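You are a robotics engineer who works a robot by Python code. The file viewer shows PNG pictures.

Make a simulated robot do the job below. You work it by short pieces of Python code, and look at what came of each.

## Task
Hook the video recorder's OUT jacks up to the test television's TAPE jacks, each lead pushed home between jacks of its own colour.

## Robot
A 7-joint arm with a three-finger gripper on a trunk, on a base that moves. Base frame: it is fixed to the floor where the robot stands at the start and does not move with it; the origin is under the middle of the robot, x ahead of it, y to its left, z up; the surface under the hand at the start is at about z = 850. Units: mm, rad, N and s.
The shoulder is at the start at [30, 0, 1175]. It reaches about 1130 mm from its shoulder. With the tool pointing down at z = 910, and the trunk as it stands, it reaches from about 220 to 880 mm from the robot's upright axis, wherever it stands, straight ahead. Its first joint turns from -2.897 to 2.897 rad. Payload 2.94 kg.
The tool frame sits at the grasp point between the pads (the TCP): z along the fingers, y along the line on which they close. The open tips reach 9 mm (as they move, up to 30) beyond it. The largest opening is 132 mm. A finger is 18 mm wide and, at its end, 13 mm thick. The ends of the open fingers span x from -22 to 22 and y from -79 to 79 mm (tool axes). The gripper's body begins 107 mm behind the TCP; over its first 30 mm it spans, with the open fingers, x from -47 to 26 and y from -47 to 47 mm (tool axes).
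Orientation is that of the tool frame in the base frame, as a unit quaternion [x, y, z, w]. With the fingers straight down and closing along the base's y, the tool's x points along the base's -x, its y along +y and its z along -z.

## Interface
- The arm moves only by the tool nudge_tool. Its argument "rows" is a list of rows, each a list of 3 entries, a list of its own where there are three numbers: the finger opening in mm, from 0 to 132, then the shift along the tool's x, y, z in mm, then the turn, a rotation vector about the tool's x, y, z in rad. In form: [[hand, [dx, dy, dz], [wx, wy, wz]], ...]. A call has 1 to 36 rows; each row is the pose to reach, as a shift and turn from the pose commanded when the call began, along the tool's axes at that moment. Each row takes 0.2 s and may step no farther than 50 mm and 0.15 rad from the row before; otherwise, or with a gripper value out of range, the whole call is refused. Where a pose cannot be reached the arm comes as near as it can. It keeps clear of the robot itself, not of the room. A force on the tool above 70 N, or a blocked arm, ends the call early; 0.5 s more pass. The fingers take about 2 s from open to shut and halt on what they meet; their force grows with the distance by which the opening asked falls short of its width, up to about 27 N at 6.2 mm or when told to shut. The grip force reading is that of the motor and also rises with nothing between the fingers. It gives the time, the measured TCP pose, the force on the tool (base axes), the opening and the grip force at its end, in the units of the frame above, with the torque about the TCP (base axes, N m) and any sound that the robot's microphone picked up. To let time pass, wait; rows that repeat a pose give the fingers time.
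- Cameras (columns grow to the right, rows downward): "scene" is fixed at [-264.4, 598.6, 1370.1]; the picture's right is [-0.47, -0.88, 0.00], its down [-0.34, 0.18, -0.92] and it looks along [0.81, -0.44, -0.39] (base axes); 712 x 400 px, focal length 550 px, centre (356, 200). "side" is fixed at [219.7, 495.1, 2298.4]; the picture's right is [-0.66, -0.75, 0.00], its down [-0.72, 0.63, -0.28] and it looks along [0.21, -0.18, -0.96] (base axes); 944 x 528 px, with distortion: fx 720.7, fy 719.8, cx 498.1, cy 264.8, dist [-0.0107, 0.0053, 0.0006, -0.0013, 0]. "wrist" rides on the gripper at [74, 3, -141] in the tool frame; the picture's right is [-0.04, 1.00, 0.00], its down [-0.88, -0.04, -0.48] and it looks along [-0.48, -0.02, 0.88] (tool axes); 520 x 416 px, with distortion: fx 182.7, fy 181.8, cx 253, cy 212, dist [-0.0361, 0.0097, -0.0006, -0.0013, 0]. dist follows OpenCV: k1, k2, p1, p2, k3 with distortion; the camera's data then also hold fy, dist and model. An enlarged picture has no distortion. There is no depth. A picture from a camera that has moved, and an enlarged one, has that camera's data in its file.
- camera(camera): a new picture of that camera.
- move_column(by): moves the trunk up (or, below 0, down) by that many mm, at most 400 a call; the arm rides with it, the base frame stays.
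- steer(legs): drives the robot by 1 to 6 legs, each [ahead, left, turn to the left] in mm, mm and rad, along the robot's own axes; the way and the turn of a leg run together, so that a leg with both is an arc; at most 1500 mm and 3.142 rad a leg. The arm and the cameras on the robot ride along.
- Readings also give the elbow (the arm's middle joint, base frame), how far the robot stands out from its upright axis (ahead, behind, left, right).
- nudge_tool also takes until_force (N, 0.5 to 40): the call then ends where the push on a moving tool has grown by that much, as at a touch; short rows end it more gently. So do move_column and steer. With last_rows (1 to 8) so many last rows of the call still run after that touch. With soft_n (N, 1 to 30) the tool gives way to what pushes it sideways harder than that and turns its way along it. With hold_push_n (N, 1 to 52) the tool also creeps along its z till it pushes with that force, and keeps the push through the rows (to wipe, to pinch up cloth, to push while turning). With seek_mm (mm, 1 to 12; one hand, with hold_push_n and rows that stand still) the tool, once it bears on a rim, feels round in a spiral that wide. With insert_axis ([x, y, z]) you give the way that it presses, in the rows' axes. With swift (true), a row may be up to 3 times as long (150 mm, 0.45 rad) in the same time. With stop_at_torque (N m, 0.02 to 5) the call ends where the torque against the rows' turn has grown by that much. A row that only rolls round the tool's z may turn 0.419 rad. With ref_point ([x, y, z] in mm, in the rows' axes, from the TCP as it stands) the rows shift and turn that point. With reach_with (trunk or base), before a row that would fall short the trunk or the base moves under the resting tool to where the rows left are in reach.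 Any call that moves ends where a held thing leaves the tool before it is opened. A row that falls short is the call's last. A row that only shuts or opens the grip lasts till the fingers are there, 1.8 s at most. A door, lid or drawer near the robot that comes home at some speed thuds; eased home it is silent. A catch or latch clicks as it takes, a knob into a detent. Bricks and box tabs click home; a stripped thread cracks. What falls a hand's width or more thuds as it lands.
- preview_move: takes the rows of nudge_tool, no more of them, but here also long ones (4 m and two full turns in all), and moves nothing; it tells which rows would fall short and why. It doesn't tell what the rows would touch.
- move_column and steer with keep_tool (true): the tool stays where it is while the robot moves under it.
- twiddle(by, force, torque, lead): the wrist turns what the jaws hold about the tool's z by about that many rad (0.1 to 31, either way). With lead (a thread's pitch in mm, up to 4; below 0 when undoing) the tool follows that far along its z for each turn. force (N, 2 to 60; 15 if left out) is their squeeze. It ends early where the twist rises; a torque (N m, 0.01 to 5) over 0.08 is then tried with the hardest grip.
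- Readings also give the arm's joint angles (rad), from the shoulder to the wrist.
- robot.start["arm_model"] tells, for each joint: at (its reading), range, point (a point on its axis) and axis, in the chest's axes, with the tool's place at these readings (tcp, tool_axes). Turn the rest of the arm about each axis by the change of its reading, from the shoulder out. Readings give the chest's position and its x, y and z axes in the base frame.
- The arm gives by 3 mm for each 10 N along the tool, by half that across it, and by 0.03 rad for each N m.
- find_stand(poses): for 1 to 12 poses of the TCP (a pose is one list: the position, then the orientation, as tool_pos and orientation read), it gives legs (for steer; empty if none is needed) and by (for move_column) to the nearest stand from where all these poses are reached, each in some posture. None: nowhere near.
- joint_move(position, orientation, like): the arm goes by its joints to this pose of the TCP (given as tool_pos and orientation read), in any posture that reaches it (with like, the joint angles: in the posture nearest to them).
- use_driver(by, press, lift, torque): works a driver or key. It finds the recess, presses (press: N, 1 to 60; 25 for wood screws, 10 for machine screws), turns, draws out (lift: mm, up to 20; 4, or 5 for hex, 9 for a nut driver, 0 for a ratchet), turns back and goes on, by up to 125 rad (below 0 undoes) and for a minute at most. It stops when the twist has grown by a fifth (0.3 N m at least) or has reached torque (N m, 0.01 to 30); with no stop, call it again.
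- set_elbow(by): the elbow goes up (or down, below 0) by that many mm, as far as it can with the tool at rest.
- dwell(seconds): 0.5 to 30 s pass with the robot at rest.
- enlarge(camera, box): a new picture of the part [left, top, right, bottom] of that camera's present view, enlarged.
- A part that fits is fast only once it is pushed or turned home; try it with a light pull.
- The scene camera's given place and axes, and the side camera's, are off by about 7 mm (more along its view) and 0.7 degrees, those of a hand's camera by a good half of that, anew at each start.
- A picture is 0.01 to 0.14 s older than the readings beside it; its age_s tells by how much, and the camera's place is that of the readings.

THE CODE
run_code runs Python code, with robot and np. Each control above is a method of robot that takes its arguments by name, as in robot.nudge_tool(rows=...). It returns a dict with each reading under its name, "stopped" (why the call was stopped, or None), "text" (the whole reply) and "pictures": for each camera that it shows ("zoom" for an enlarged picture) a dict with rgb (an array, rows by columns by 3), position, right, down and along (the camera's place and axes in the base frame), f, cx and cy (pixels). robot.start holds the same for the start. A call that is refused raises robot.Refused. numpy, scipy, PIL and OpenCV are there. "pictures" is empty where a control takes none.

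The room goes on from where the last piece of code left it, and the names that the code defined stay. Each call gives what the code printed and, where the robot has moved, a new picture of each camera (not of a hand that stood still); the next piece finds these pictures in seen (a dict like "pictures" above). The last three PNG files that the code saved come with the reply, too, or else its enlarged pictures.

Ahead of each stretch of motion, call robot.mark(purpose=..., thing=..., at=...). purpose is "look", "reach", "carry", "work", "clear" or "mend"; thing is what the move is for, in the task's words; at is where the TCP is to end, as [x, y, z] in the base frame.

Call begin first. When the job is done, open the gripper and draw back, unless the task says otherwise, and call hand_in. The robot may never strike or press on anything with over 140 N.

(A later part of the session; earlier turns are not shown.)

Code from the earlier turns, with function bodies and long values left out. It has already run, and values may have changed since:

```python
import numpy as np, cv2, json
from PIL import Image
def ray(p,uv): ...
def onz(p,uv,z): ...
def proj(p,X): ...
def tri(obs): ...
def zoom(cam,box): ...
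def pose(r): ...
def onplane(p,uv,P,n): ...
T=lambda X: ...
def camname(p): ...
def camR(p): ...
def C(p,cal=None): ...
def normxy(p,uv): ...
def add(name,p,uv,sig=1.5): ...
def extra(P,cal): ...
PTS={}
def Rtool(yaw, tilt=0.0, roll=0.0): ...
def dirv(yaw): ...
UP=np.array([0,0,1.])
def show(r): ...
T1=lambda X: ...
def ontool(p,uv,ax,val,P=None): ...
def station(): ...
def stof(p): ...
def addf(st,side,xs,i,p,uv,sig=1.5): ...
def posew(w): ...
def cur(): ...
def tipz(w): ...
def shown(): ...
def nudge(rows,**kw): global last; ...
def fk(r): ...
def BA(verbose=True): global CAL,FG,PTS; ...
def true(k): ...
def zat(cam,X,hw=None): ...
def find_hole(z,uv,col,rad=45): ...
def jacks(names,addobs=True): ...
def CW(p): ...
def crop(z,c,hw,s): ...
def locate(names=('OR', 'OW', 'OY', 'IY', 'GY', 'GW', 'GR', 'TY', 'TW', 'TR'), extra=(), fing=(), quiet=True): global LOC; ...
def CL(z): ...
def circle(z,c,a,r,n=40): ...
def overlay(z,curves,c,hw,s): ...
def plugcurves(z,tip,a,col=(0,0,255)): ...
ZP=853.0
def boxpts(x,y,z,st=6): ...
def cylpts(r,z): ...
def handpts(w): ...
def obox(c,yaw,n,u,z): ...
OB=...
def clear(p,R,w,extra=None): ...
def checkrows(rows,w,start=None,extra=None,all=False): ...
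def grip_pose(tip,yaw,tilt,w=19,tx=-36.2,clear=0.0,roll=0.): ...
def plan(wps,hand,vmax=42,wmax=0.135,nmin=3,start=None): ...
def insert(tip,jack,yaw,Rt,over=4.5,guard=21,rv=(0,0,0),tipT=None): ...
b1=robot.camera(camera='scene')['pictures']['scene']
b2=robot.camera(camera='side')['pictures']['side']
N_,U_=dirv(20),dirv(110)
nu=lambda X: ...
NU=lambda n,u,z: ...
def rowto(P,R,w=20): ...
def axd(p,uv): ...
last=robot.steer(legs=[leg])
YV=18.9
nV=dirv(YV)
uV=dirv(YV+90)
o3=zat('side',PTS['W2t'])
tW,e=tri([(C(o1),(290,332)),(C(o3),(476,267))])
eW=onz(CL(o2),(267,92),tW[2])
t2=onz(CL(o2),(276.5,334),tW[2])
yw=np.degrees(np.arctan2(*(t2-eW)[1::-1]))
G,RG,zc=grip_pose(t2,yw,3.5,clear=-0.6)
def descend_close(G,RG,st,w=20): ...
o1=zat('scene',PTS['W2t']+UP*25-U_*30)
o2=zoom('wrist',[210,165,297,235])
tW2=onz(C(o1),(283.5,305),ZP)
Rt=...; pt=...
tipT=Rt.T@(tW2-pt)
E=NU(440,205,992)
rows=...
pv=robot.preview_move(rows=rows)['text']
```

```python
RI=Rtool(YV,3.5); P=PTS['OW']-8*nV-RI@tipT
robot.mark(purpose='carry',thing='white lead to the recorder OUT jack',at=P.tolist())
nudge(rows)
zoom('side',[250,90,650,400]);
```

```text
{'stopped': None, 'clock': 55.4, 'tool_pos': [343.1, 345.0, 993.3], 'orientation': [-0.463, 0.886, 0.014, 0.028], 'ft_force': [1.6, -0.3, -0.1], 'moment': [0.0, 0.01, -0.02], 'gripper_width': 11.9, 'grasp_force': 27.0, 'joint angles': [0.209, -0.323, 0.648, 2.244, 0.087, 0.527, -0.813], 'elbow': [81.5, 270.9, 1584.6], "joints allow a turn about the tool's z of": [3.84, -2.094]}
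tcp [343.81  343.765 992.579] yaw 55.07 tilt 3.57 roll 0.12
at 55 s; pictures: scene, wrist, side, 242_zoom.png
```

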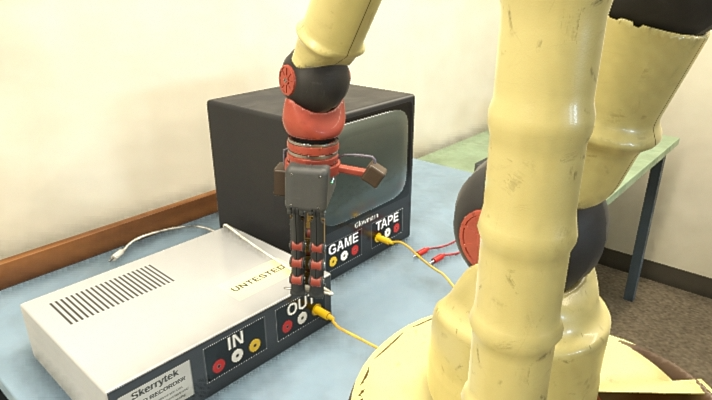

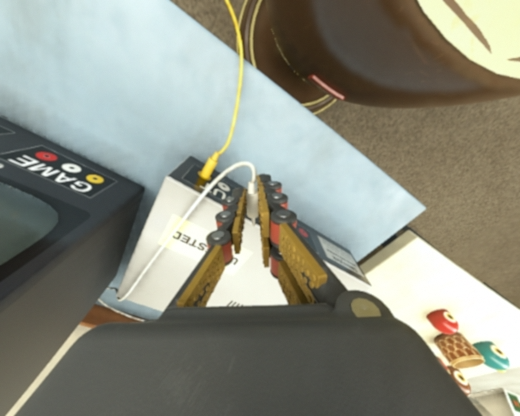

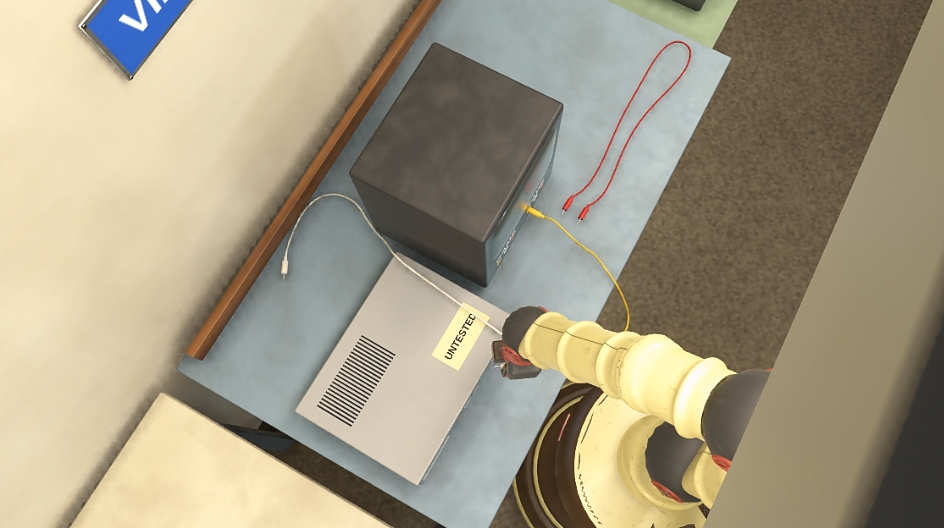

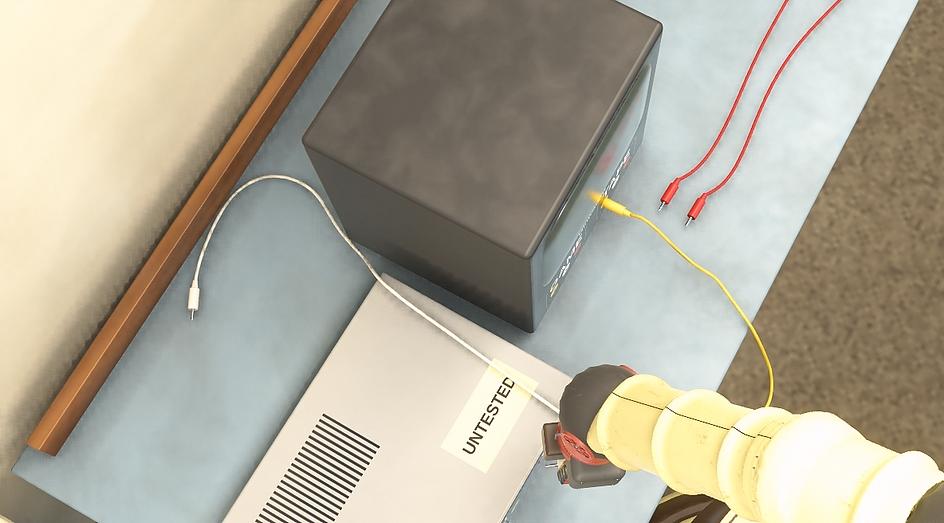

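```python
pt,Rt=locate(names=('GY','GW','GR','IR'))
rows=plan([(NU(426,190,958),Rtool(26,3.5)),(P-nV*5+UP*6,RI),(P,RI,1.2)],0,vmax=18,start=(pt,Rt))
checkrows(rows,12,(pt,Rt),tipT)
nudge(rows)
pt,Rt=locate(names=('IY','IW','IR','GY','GW','GR'))
o1=zat('scene',PTS['OW']-15*nV); o2=zoom('wrist',[210,175,297,245]); o3=zat('side',PTS['OW'])
print(Rt.T@(PTS['OW']-pt),proj(CL(o2),PTS['OW']))
```

```text
locate ['GY', 'GW', 'GR', 'IR'] corr [-0.547 -1.128  0.53 ] [-0.019 -0.008  0.007] sd [0.262 0.266 0.26 ] res [ 0.1  0.  -0.1  0.1 -0.2 -0.   0.2 -0.3]
10 rows {'tv': (126.6, 'box', 9), 'screen': (136.5, 'body', 9), 'vcr': (8.0, 'plug', 9), 'table': (36.6, 'tips', 9), 'rail': (524.8, 'plug', 9), 'wall': (551.9, 'box', 0)}
{'stopped': None, 'clock': 57.7, 'tool_pos': [347.1, 324.4, 915.0], 'orientation': [-0.164, 0.986, 0.004, 0.027], 'ft_force': [-0.4, -0.8, -0.2], 'moment': [0.02, 0.02, 0.01], 'gripper_width': 11.9, 'grasp_force': 27.0, 'joint angles': [0.241, -0.194, 0.775, 2.21, 0.026, 0.293, -0.161], 'elbow': [155.8, 282.2, 1557.0], "joints allow a turn about the tool's z of": [3.142, -2.793]}
tcp [346.389 324.496 915.455] yaw 18.82 tilt 2.99 roll 0.03
locate ['IY', 'IW', 'IR', 'GY', 'GW', 'GR'] corr [-0.11  -0.957  0.557] [-0.052 -0.033  0.047] sd [0.12  0.252 0.187] res [-0.2 -0.2  0.1 -0.2 -0.  -0.2  0.2  0.1 -0.1  0.3 -0.   0.4]
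[-43.766  -0.943  29.512] [257.536 340.23 ]
at 58 s; pictures: scene, wrist, side, 259_zoom.png, 260_zoom.png, 262_zoom.png
```

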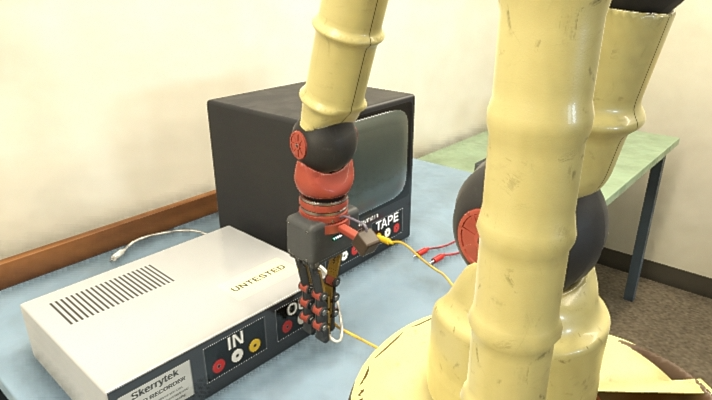

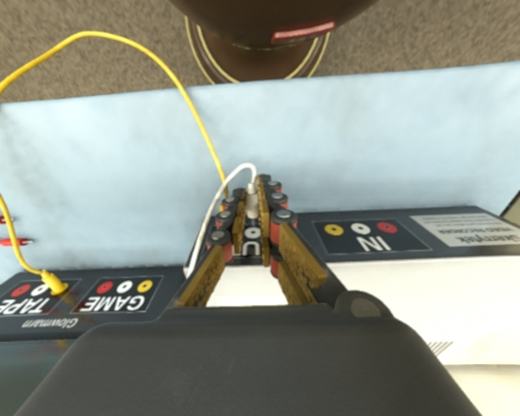

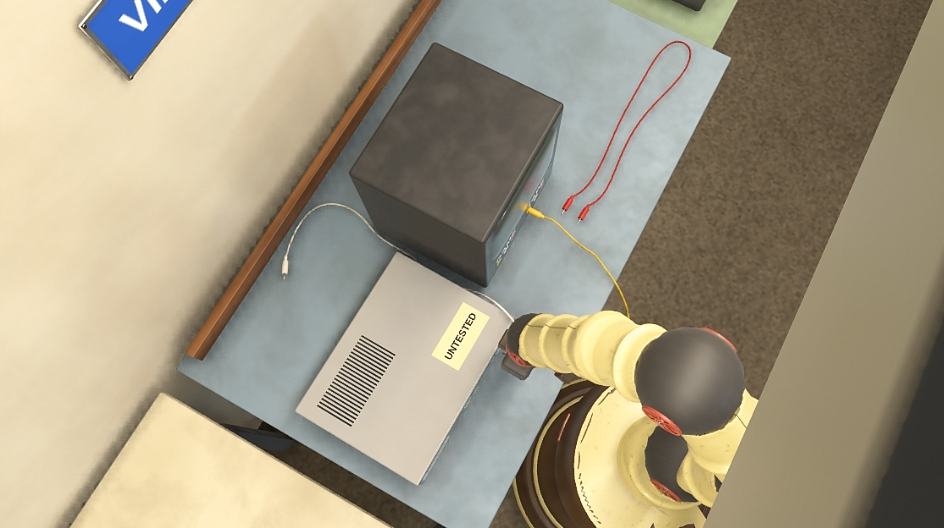

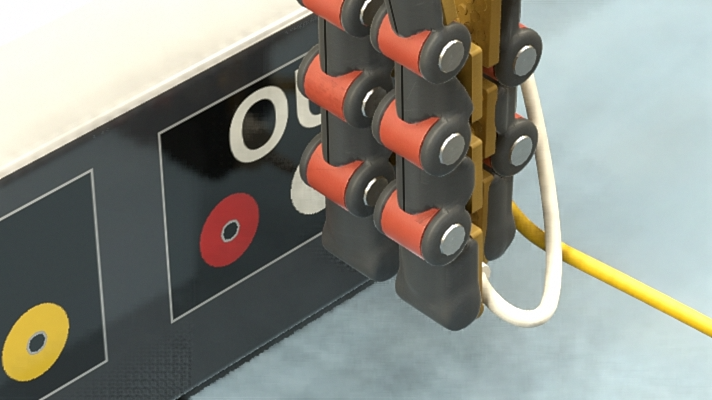

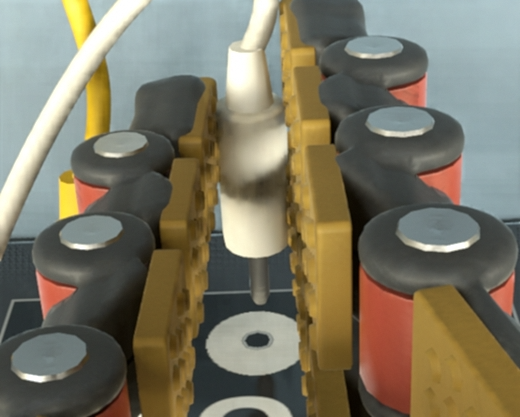

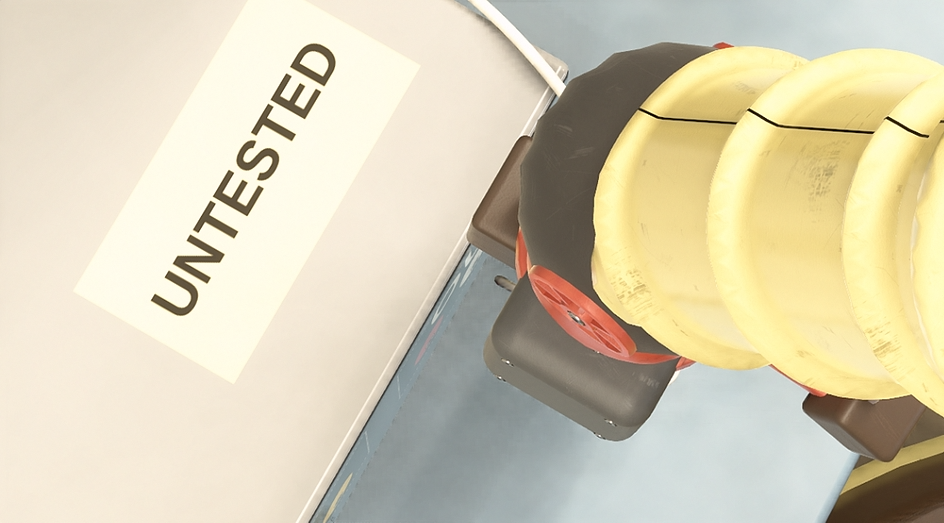

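```python
pt,Rt=locate(names=('IY','IW','IR','GY','GW','GR'),extra=[(PTS['OW'],o2,(258,340))],fing=[(1,1,0,o1,(451,239)),(1,1,1,o1,(452,149)),(1,1,2,o1,(451,56)),(-1,1,0,o1,(521,151)),(-1,1,1,o1,(526,61))])
X,e=tri([(CL(o2),(260.5,304)),(C(o3),(495,277))]);print(X,e,Rt.T@(X-pt),tipT)
X=pt+Rt@tipT
robot.mark(purpose='work',thing='push the white plug home in the recorder OUT jack',at=(pt+PTS['OW']-X+14*nV).tolist())
r=insert(X,PTS['OW'],YV,Rt,over=3.5,rv=(0,-0.012,0),tipT=tipT)
o1=zat('scene',PTS['OW']-15*nV); o2=zoom('wrist',[210,175,297,245])
```

```text
locate ['IY', 'IW', 'IR', 'GY', 'GW', 'GR', 'x'] corr [-0.119 -0.944  0.471] [-0.034 -0.07   0.039] sd [0.105 0.108 0.114] res [-0.1 -0.2  0.2  0.   0.1 -0.2  0.2  0.1 -0.1  0.3  0.   0.5 -0.5  0.3  1.1  0.3 -0.  -0.4  0.3 -0.3 -0.6 -0.2 -1.5 -0.4]
[381.151 335.332 888.819] [0.05448117646775133, 0.05448117646753603] [-35.323  -0.033  29.049] [-35.414   0.074  29.506]
gap 8.241842594120264 lat [ 0.322 -0.942  0.504] 15
{'stopped': None, 'clock': 61.7, 'tool_pos': [368.7, 330.2, 914.7], 'orientation': [-0.162, 0.986, 0.005, 0.032], 'ft_force': [-8.4, -4.0, 3.2], 'moment': [-0.06, 0.16, -0.01], 'gripper_width': 11.9, 'grasp_force': 26.7, 'joint angles': [0.234, -0.154, 0.77, 2.157, 0.021, 0.305, -0.148], 'elbow': [169.3, 286.7, 1553.7], "joints allow a turn about the tool's z of": [3.142, -2.793]}
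tcp [366.779 330.339 915.756] yaw 18.74 tilt 3.34 roll -0.06
at 62 s; pictures: scene, wrist, side, 270_zoom.png, 274_zoom.png, 275_zoom.png
```

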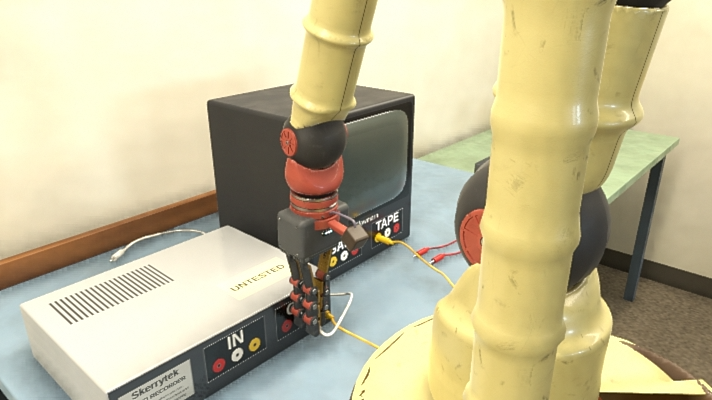

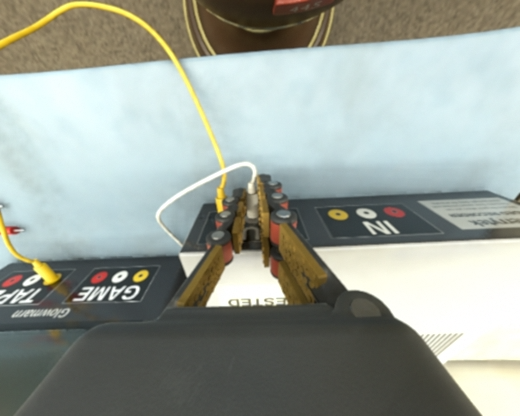

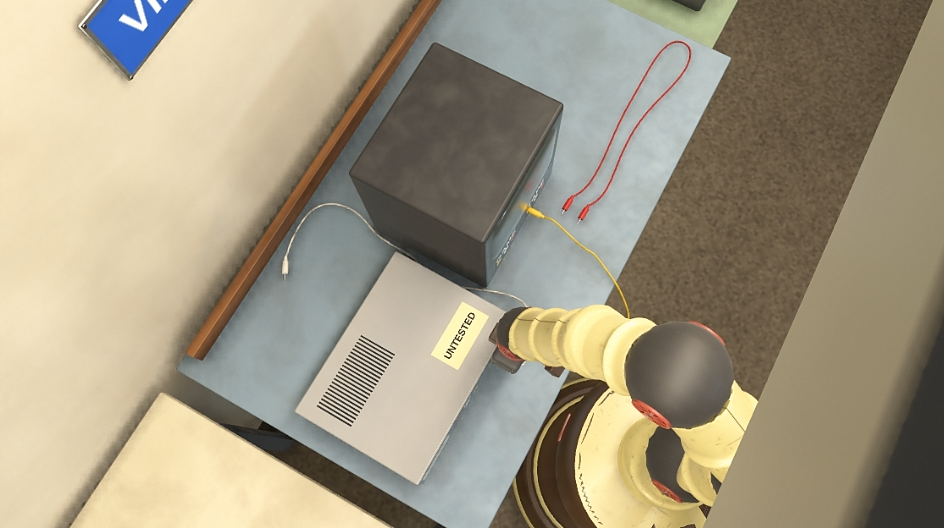

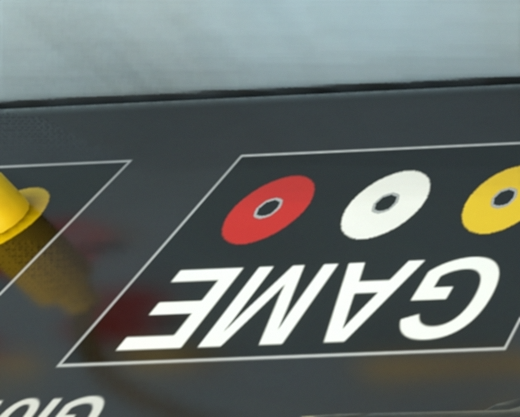

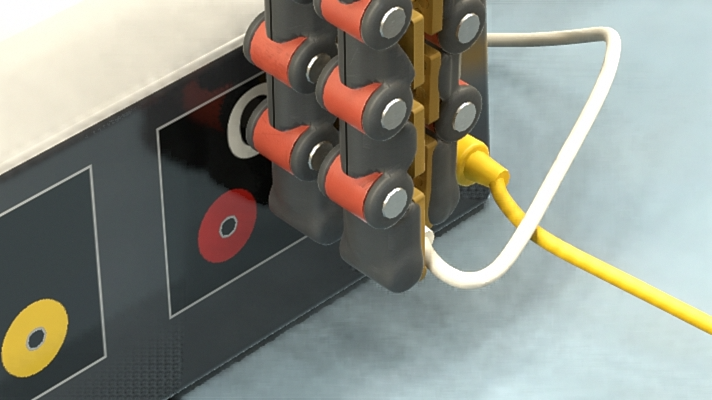

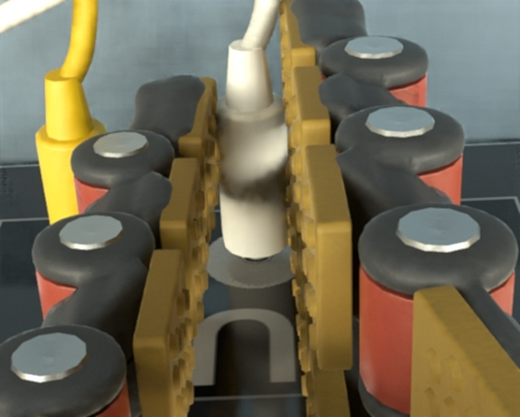

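```python
VREF={}
def vcr_update():
    global YV,nV,uV
    P={}
    for nme in ('IY','IW','IR'):
        z=zat('scene',PTS[nme]); h=find_hole(z,proj(C(z),PTS[nme]),nme[1],30); P[nme]=onz(C(z),h[1],888.87)
    z=zoom('side',[400,290,530,385]); return P,z
P_,zs=vcr_update()
for k_,v in P_.items(): d=v-PTS[k_]; print(k_,d@nV,d@uV)
d=onz(C(o1),(228,225.5),888.87)-onz(C(o1),(230,230),888.87);print('OR',d@nV,d@uV)
pt2,Rt2=locate(names=('GY','GW','GR','TR'),fing=[(1,1,0,o1,(395,203)),(1,1,1,o1,(395,113)),(1,1,2,o1,(394,21)),(-1,1,0,o1,(464,117)),(-1,1,1,o1,(468,27))])
d=pt2-pt;print('hand',d@nV,d@uV,d[2])
print(last['text'])
Image.fromarray(np.array(crop(o2,(255,220),(70,100),4))).save('cmp.png')
```

```text
IY 1.003690002619909 -0.8273678216585483
IW 0.7829096646430664 -0.8415170545335015
IR 0.6047177049549947 -0.8426212364603197
OR 1.8042597423686142 -0.9124481878241405
locate ['GY', 'GW', 'GR', 'TR'] corr [-0.324 -1.471  0.25 ] [-0.015 -0.042  0.06 ] sd [0.511 0.244 0.372] res [ 0.1  0.1 -0.   0.3 -0.   0.1  0.1  0.3  0.1 -0.7 -0.6 -0.2 -0.7  0.3  0.3 -0.6 -0.1  0.3]
hand 20.825692689279727 -1.4190734283618067 0.06494090618218706
clock: 61.7
tool_pos: [368.7, 330.2, 914.7]
orientation: [-0.162, 0.986, 0.005, 0.032]
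ft_force: [-8.4, -4.0, 3.2]
moment: [-0.06, 0.16, -0.01]
gripper_width: 11.9
grasp_force: 26.7
joint angles: [0.234, -0.154, 0.77, 2.157, 0.021, 0.305, -0.148]
elbow: [169.3, 286.7, 1553.7]
joints allow a turn about the tool's z of: [3.142, -2.793]
trunk travel left (down, up): [-239.0, 301.0]
robot x, y, heading: [15.7, 249.2, 0.429]
stands out: [398.0, 299.0, 275.0, 270.0]
chest position: [14.6, 250.5, 1173.8]
chest axes: [[0.9071, 0.421, -0.001], [-0.421, 0.9071, -0.0004], [0.0008, 0.0008, 1.0]]
at 62 s; pictures: cmp.png
```

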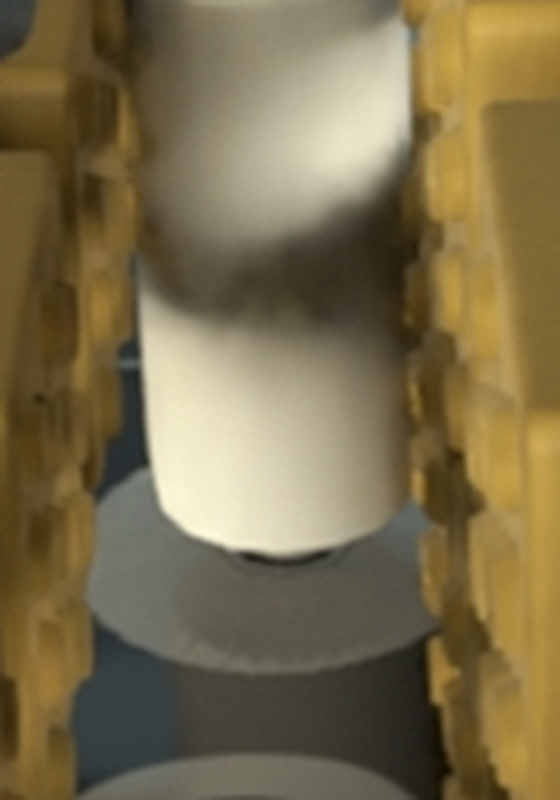

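```python
d=(Rt2.T@(6.5*nV-1.0*UP+0.6*uV)).tolist()
r=nudge([[0,d,[0,0,0]]])
o1=zat('scene',PTS['OW']-15*nV); o2=zoom('wrist',[210,175,297,245])
```

```text
{'stopped': None, 'clock': 62.4, 'tool_pos': [374.4, 332.7, 914.7], 'orientation': [-0.165, 0.986, 0.004, 0.032], 'ft_force': [-10.3, -5.9, 7.9], 'moment': [0.01, 0.01, 0.07], 'gripper_width': 11.9, 'grasp_force': 26.9, 'joint angles': [0.23, -0.141, 0.768, 2.142, 0.019, 0.309, -0.145], 'elbow': [172.6, 289.2, 1555.5], "joints allow a turn about the tool's z of": [3.142, -2.793], 'heard': 'snap'}
tcp [373.966 333.188 915.241] yaw 18.93 tilt 3.54 roll -0.08
at 62 s; pictures: scene, wrist, side, 292_zoom.png, 293_zoom.png
```

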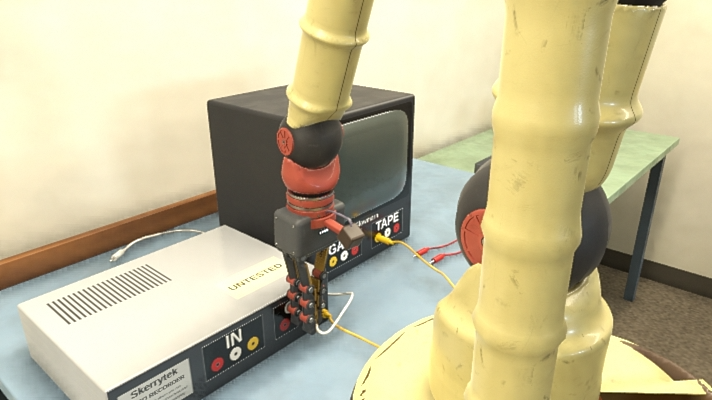

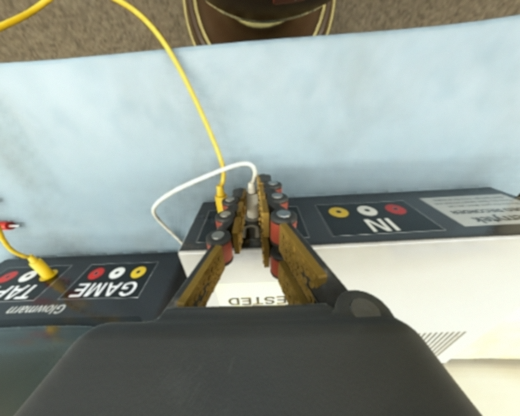

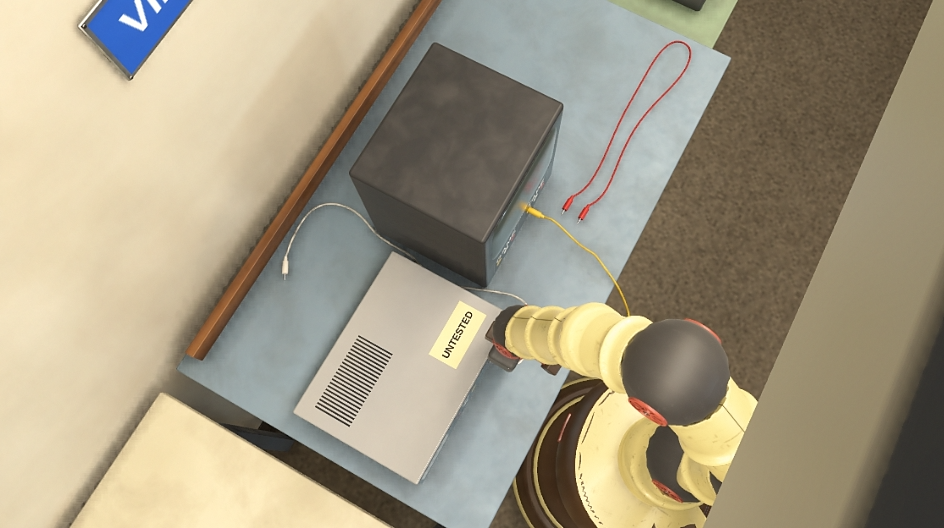

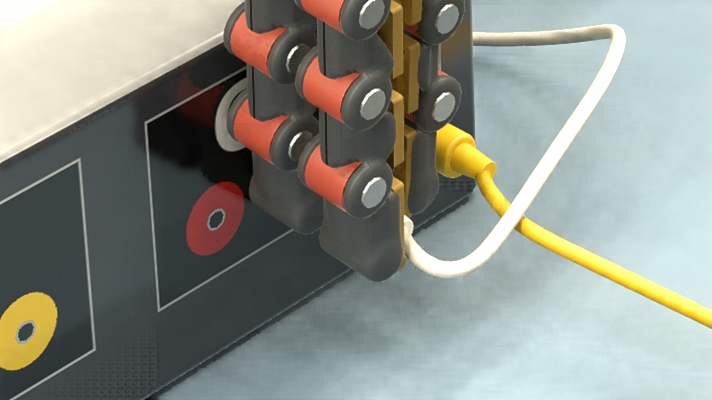

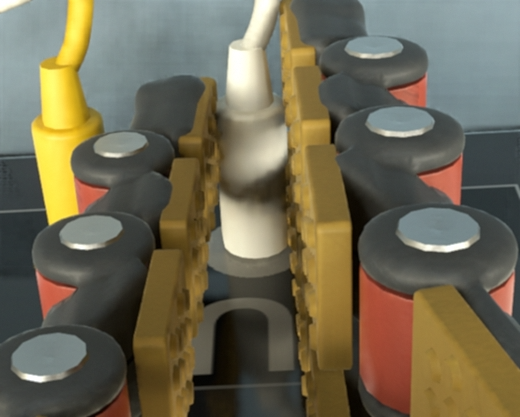

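```python
def vcr_update(orp=None):
    global YV,nV,uV
    P={}
    for nme in ('IY','IW','IR'):
        z=zat('scene',PTS[nme]); h=find_hole(z,proj(C(z),PTS[nme]),nme[1],35); P[nme]=onz(C(z),h[1],888.87)
    d=P['IR']-(P['IY'] if orp is None else orp); y=np.degrees(np.arctan2(d[1],d[0]))-90
    return P,y
orp=onz(C(o1),(216,218),888.87)
P_,y_=vcr_update(orp); print(y_,orp,[(k,(v-PTS[k])@nV,(v-PTS[k])@uV) for k,v in P_.items()])
OROFF=PTS['OR']-onz(C(o1),(230,230),888.87); print(OROFF)
def set_vcr(orp,y):
    global YV,nV,uV
    YV=y;nV=dirv(y);uV=dirv(y+90)
    for k,u in dict(OY=-60,OW=-30,OR=0,IY=60,IW=90,IR=120).items(): PTS[k]=orp+OROFF+u*uV
    OB['vcr']=obox(PTS['OY'],YV,(0,272),(-34,328),(847,940))
set_vcr(orp,y_)
pt2,Rt2=locate(names=('IY','IW','IR','GY','GW','GR'),fing=[(1,1,0,o1,(374,193)),(1,1,1,o1,(373,104)),(-1,1,0,o1,(444,107)),(-1,1,1,o1,(447,18))])
d=pt2+Rt2@tipT-PTS['OW'];print('depth',d@nV,d@uV,d[2])
cv=plugcurves(CL(o2),PTS['OW']+14*nV,nV)+plugcurves(CL(o2),PTS['OY']+14*nV,nV)+[((0,255,0),circle(CL(o2),PTS['OW'],nV,10))]
Image.fromarray(overlay(o2,cv,(170,170),(160,140),3)).save('cmp.png')
```

```text
20.13827479373515 [386.082 366.607 888.87 ] [('IY', np.float64(4.923153569088509), np.float64(-0.7940867614466478)), ('IW', np.float64(4.41727896682065), np.float64(-0.8068375555670145)), ('IR', np.float64(3.880268968144613), np.float64(-0.779733786242707))]
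[-0.02   0.12  -0.012]
locate ['IY', 'IW', 'IR', 'GY', 'GW', 'GR'] corr [-0.519 -1.951  0.164] [-0.053 -0.027  0.03 ] sd [0.104 0.119 0.107] res [-0.5  0.4  0.  -0.2  0.2 -1.   0.2  0.3 -0.1  0.  -0.2  0.2  0.3 -0.5  0.3 -0.3 -0.3  0.  -0.   0.6]
depth 13.101942141609204 0.262271852907364 -0.7110961734109651
at 62 s; pictures: cmp.png
```

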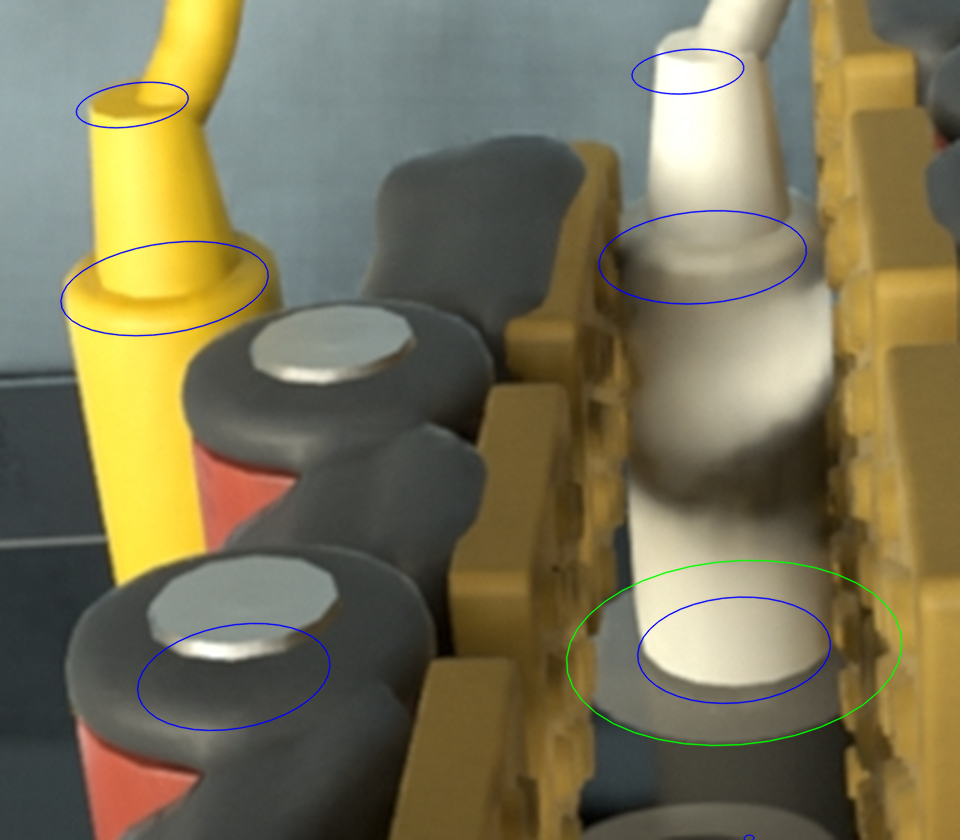

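```python
robot.mark(purpose='work',thing='light pull on the white plug',at=(pt2-nV).tolist())
rv=Rt2.T@UP*0.018
r=nudge([[0,(Rt2.T@(-nV*q+UP*1.5-uV*0.9)).tolist(),rv.tolist()] for q in (2.5,4.8,5.8,5.8,5.8)])
oa=zoom('wrist',[210,175,297,245])
r=nudge([[17,[0,0,0],[0,0,0]]])
ob=zoom('wrist',[210,175,297,245])
Image.fromarray(np.hstack([np.array(crop(q,(170,170),(160,140),2)) for q in (o2,oa,ob)])).save('cmp.png')
```

```text
{'stopped': None, 'clock': 63.5, 'tool_pos': [374.6, 332.2, 914.6], 'orientation': [-0.172, 0.984, 0.007, 0.034], 'ft_force': [4.3, 0.6, -3.9], 'mean force': [3.68, -0.26, -3.01], 'moment': [-0.05, 0.04, -0.05], 'gripper_width': 11.9, 'grasp_force': 27.3, 'joint angles': [0.239, -0.152, 0.771, 2.15, 0.045, 0.302, -0.192], 'elbow': [170.0, 286.1, 1553.2], "joints allow a turn about the tool's z of": [3.142, -2.793]}
tcp [372.834 332.487 914.829] yaw 19.73 tilt 3.82 roll 0.17
{'stopped': None, 'clock': 65.2, 'tool_pos': [375.8, 332.4, 913.9], 'orientation': [-0.173, 0.984, 0.008, 0.034], 'ft_force': [0.1, -0.1, 0.0], 'mean force': [-0.11, 0.17, 0.69], 'moment': [0.02, 0.0, 0.01], 'gripper_width': 16.7, 'grasp_force': 0.1, 'joint angles': [0.241, -0.148, 0.771, 2.147, 0.047, 0.304, -0.197], 'elbow': [168.9, 289.9, 1553.8], "joints allow a turn about the tool's z of": [3.142, -2.793]}
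tcp [373.045 332.257 914.451] yaw 19.83 tilt 3.76 roll 0.20
at 65 s; pictures: scene, wrist, side, cmp.png
```

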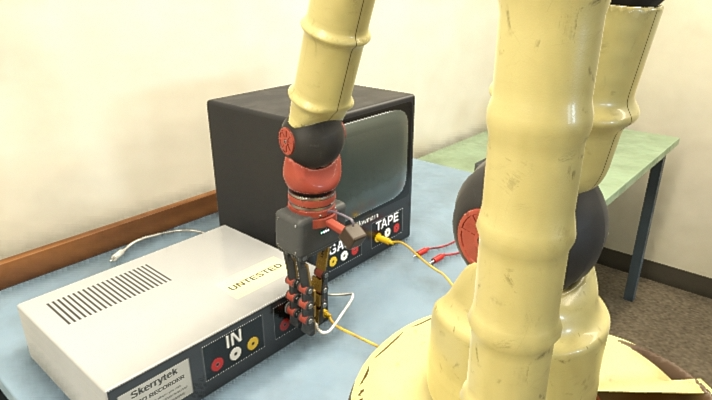

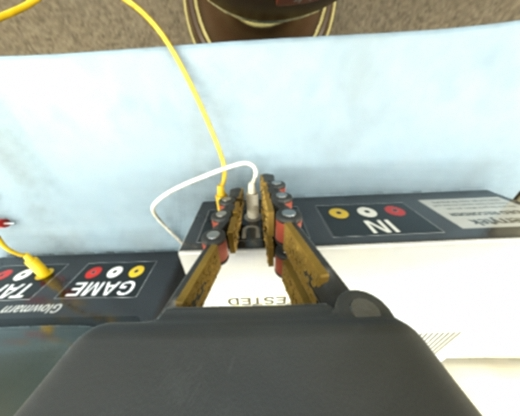

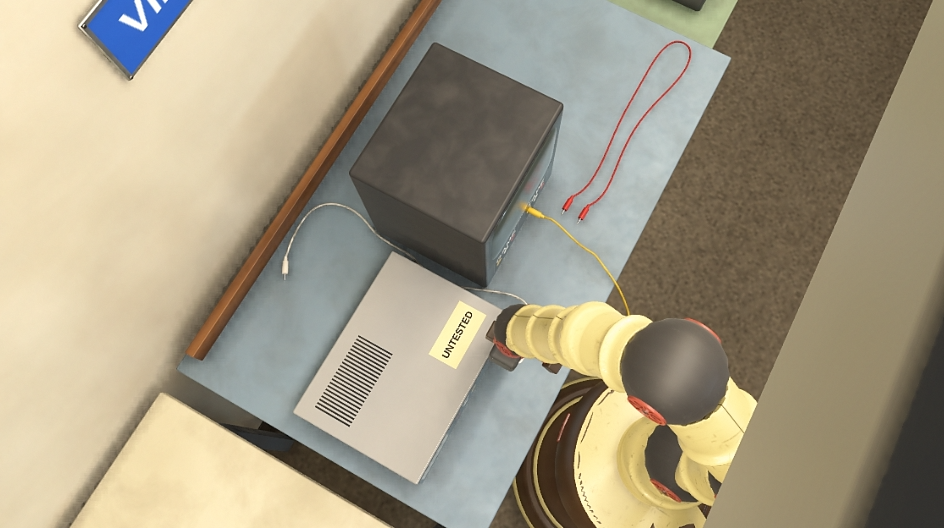

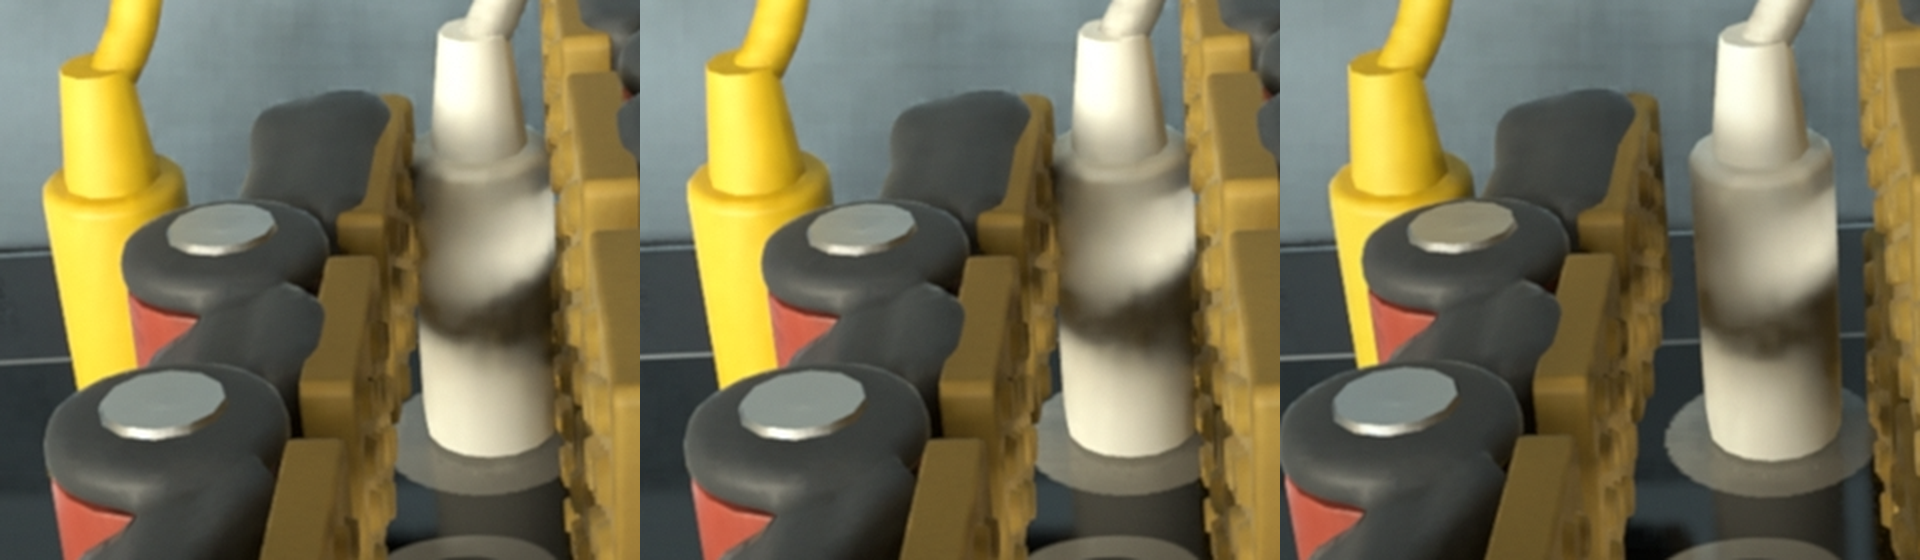

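```python
p,R=cur()
robot.mark(purpose='work',thing='press the white plug flush in the recorder OUT jack',at=pt2.tolist())
b=(R.T@(-1.1*nV-0.5*UP)).tolist()
rows=[[17,b,[0,0,0]],[0,b,[0,0,0]],[0,b,[0,0,0]],[0,(R.T@(5.6*nV-1.3*UP)).tolist(),[0,0,0]]]
r=nudge(rows)
oc=zoom('wrist',[210,175,297,245])
Image.fromarray(np.hstack([np.array(crop(q,(170,170),(160,140),2)) for q in (ob,oc)])).save('cmp.png')
```

```text
{'stopped': None, 'clock': 66.9, 'tool_pos': [373.7, 331.5, 915.0], 'orientation': [-0.172, 0.985, 0.004, 0.03], 'ft_force': [-10.9, -5.8, 3.9], 'moment': [-0.11, 0.17, 0.0], 'gripper_width': 12.1, 'grasp_force': 27.6, 'joint angles': [0.232, -0.143, 0.768, 2.143, 0.016, 0.311, -0.157], 'elbow': [171.7, 289.0, 1551.9], "joints allow a turn about the tool's z of": [3.142, -2.793]}
tcp [371.188 331.878 916.479] yaw 19.69 tilt 3.56 roll -0.20
at 67 s; pictures: scene, wrist, side, cmp.png
```

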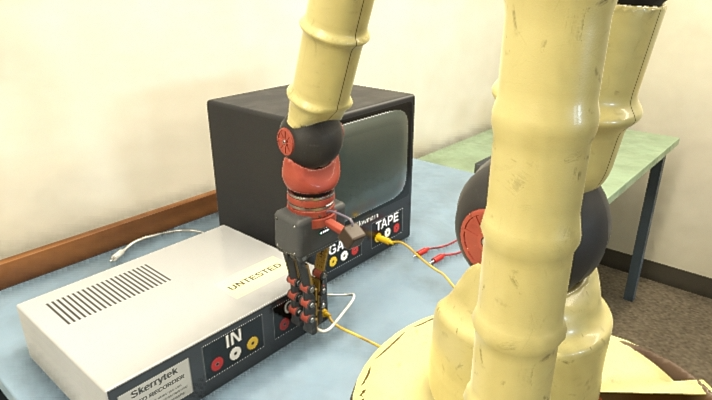

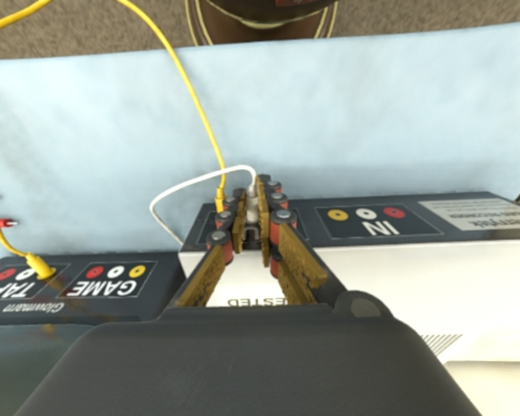

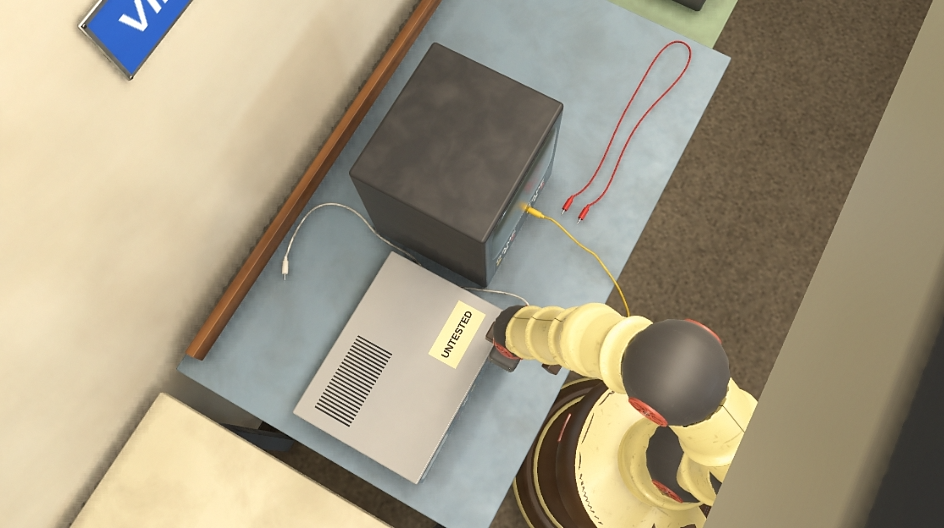

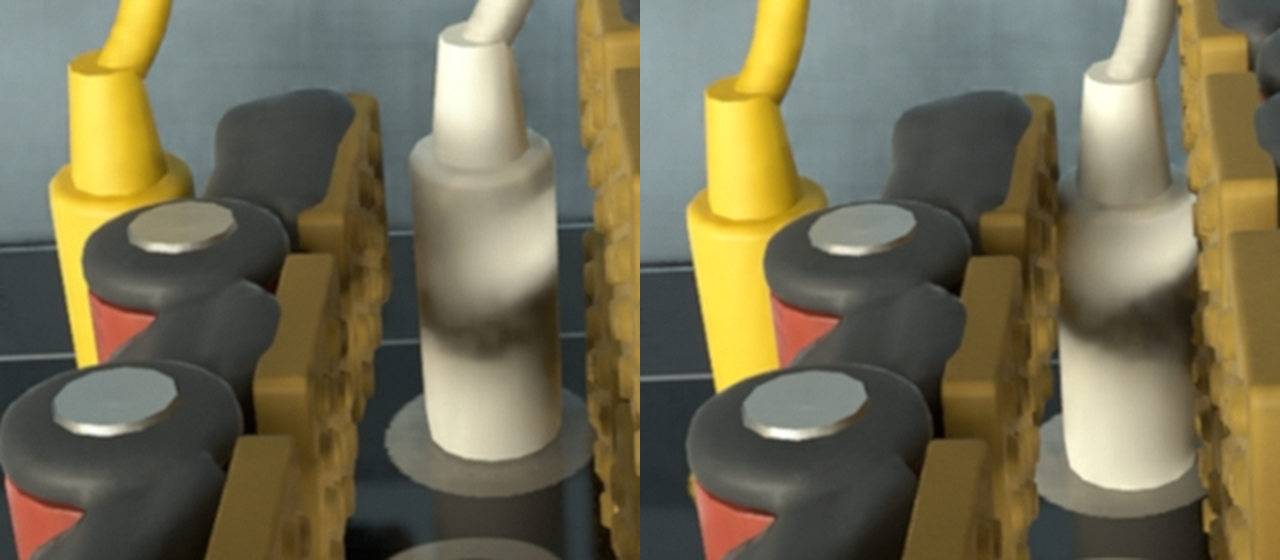

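```python
pt,Rt=locate(names=('GY','GW','GR','IY','IW','IR'))
o1=zat('scene',PTS['W1t']-U_*25); o3=zat('side',PTS['W1t']-U_*25); o4=zoom('side',[260,170,560,340])
```

```text
locate ['GY', 'GW', 'GR', 'IY', 'IW', 'IR'] corr [ 0.708 -1.398 -0.949] [-0.069 -0.034  0.229] sd [0.113 0.288 0.183] res [ 0.2  0.7 -0.   0.3  0.1  0.1 -0.2 -0.7  0.1 -0.2 -0.2 -0. ]
at 67 s; pictures: 328_zoom.png, 330_zoom.png, 331_zoom.png
```

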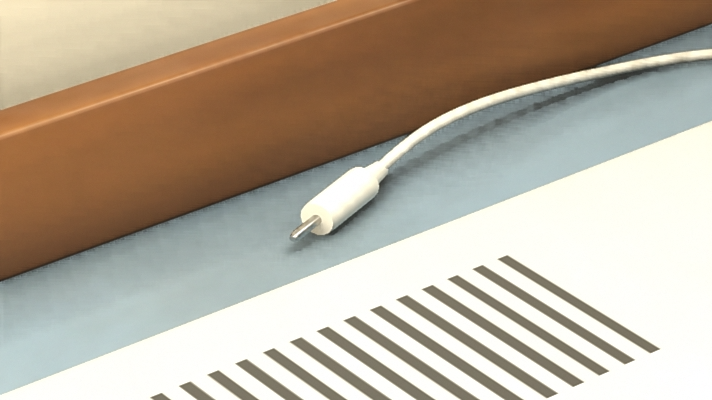

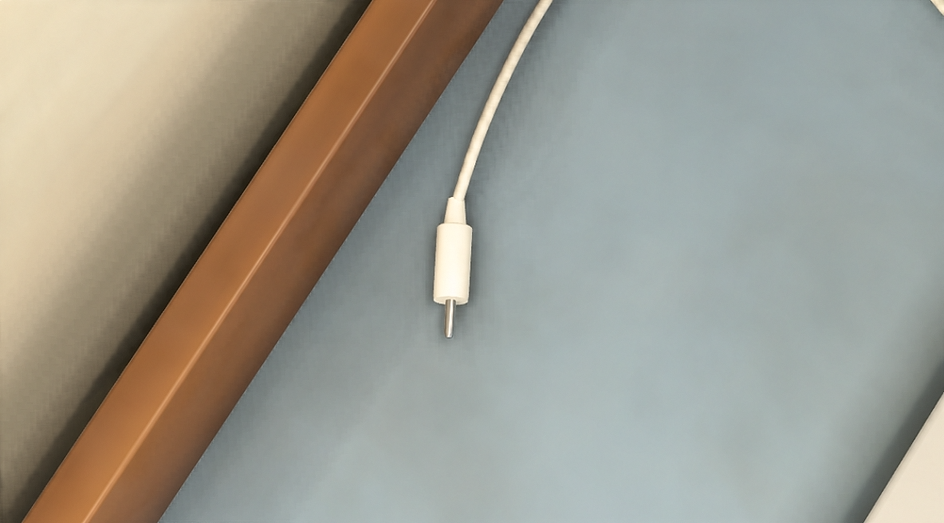

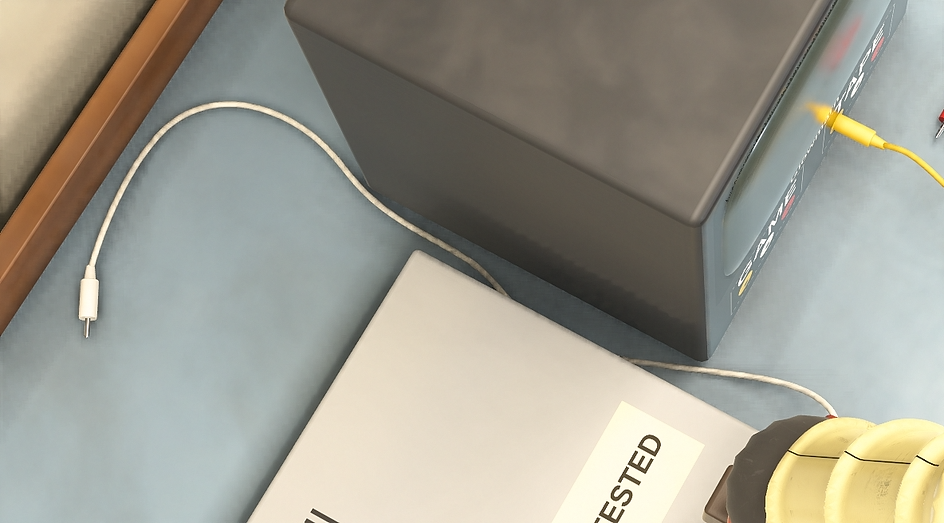

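```python
tW,e=tri([(C(o1),(291,239)),(C(o3),(449,337))]); eW=onz(C(o3),(457,198),tW[2]); yw=np.degrees(np.arctan2(*(tW-eW)[1::-1])); print(tW,e,nu(tW),yw,np.linalg.norm(tW-eW))
G0,RG,_=grip_pose(tW,yw,5.5,tx=-36.8); print(nu(G0),clear(G0,RG,20))
G=G0+UP*22
st=(pt+nV*4.5-UP*1.0,Rt)
rows=plan([(pt-nV*5+UP*26,Rt,2),(pt-nV*8+UP*72+uV*8,Rtool(28,4)),(NU(600,228,1008),Rtool(68,5)),(NU(820,240,1000),Rtool(118,5.5)),(G+UP*30-N_*6,RG),(G,RG,1.5)],lambda s:17 if s<0.2 else 20,vmax=40,start=(pt-nV*0.5,Rt))
off=Rt.T@(pt-nV*0.5-st[0])
rows=[[0,off.tolist(),[0,0,0]],[17,off.tolist(),[0,0,0]]]+[[r[0],(np.array(r[1])+off).tolist(),r[2]] for r in rows]
checkrows(rows[2:],20,st); checkrows(rows[2:10],17,st,all=True); print(robot.preview_move(rows=rows+[[20,(Rt.T@(G0-st[0])).tolist(),rows[-1][2]]])['text'])
# wall: the sign's corner is on it; the table's back corner
print('rail top back', nu(tri([(C(b1),(0,260)),(C(b2),(187,352))])[0]))
```

```text
[797.913 570.97  852.243] [0.21335205927812262, 0.2133520592781432] [945.076 263.634 852.243] 140.0897531983395 50.9366349019146
[965.    229.249 881.015] {'tv': (137.7, 'wrist'), 'screen': (386.4, 'body'), 'vcr': (157.3, 'fing'), 'table': (-0.1, 'tips'), 'rail': (-0.7, 'fing'), 'wall': (-3.2, 'cam')}
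24 rows {'tv': (43.3, 'cam', 16), 'screen': (78.8, 'cam', 10), 'vcr': (2.5, 'tips', 0), 'table': (21.9, 'tips', 23), 'rail': (0.2, 'fing', 23), 'wall': (-3.2, 'cam', 23)}
0 {'tv': (104.2, 'body'), 'screen': (116.5, 'body'), 'vcr': (2.5, 'tips'), 'table': (35.6, 'tips'), 'rail': (511.0, 'box'), 'wall': (531.3, 'box')}
1 {'tv': (104.8, 'body'), 'screen': (116.9, 'body'), 'vcr': (3.5, 'tips'), 'table': (39.9, 'tips'), 'rail': (513.0, 'box'), 'wall': (532.3, 'box')}
2 {'tv': (107.0, 'body'), 'screen': (118.9, 'body'), 'vcr': (5.8, 'tips'), 'table': (54.9, 'tips'), 'rail': (515.6, 'tips'), 'wall': (534.6, 'box')}
3 {'tv': (110.4, 'body'), 'screen': (122.9, 'body'), 'vcr': (9.6, 'tips'), 'table': (87.5, 'tips'), 'rail': (520.4, 'tips'), 'wall': (537.5, 'box')}
4 {'tv': (111.1, 'body'), 'screen': (125.9, 'body'), 'vcr': (22.6, 'tips'), 'table': (110.3, 'tips'), 'rail': (522.0, 'tips'), 'wall': (534.9, 'box')}
5 {'tv': (105.0, 'body'), 'screen': (123.8, 'body'), 'vcr': (26.0, 'tips'), 'table': (116.8, 'tips'), 'rail': (509.1, 'tips'), 'wall': (519.1, 'box')}
6 {'tv': (100.0, 'body'), 'screen': (121.2, 'body'), 'vcr': (29.5, 'tips'), 'table': (121.5, 'tips'), 'rail': (485.0, 'tips'), 'wall': (493.4, 'box')}
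7 {'tv': (88.9, 'body'), 'screen': (110.2, 'body'), 'vcr': (31.9, 'tips'), 'table': (124.8, 'tips'), 'rail': (451.7, 'fing'), 'wall': (462.1, 'box')}
8 rows {'tv': (88.9, 'body', 7), 'screen': (110.2, 'body', 7), 'vcr': (2.5, 'tips', 0), 'table': (35.6, 'tips', 0), 'rail': (451.7, 'fing', 7), 'wall': (462.1, 'box', 7)}
every row is in reach
rail top back [995.598 455.669 914.133]
at 67 s; pictures: scene, wrist, side
```

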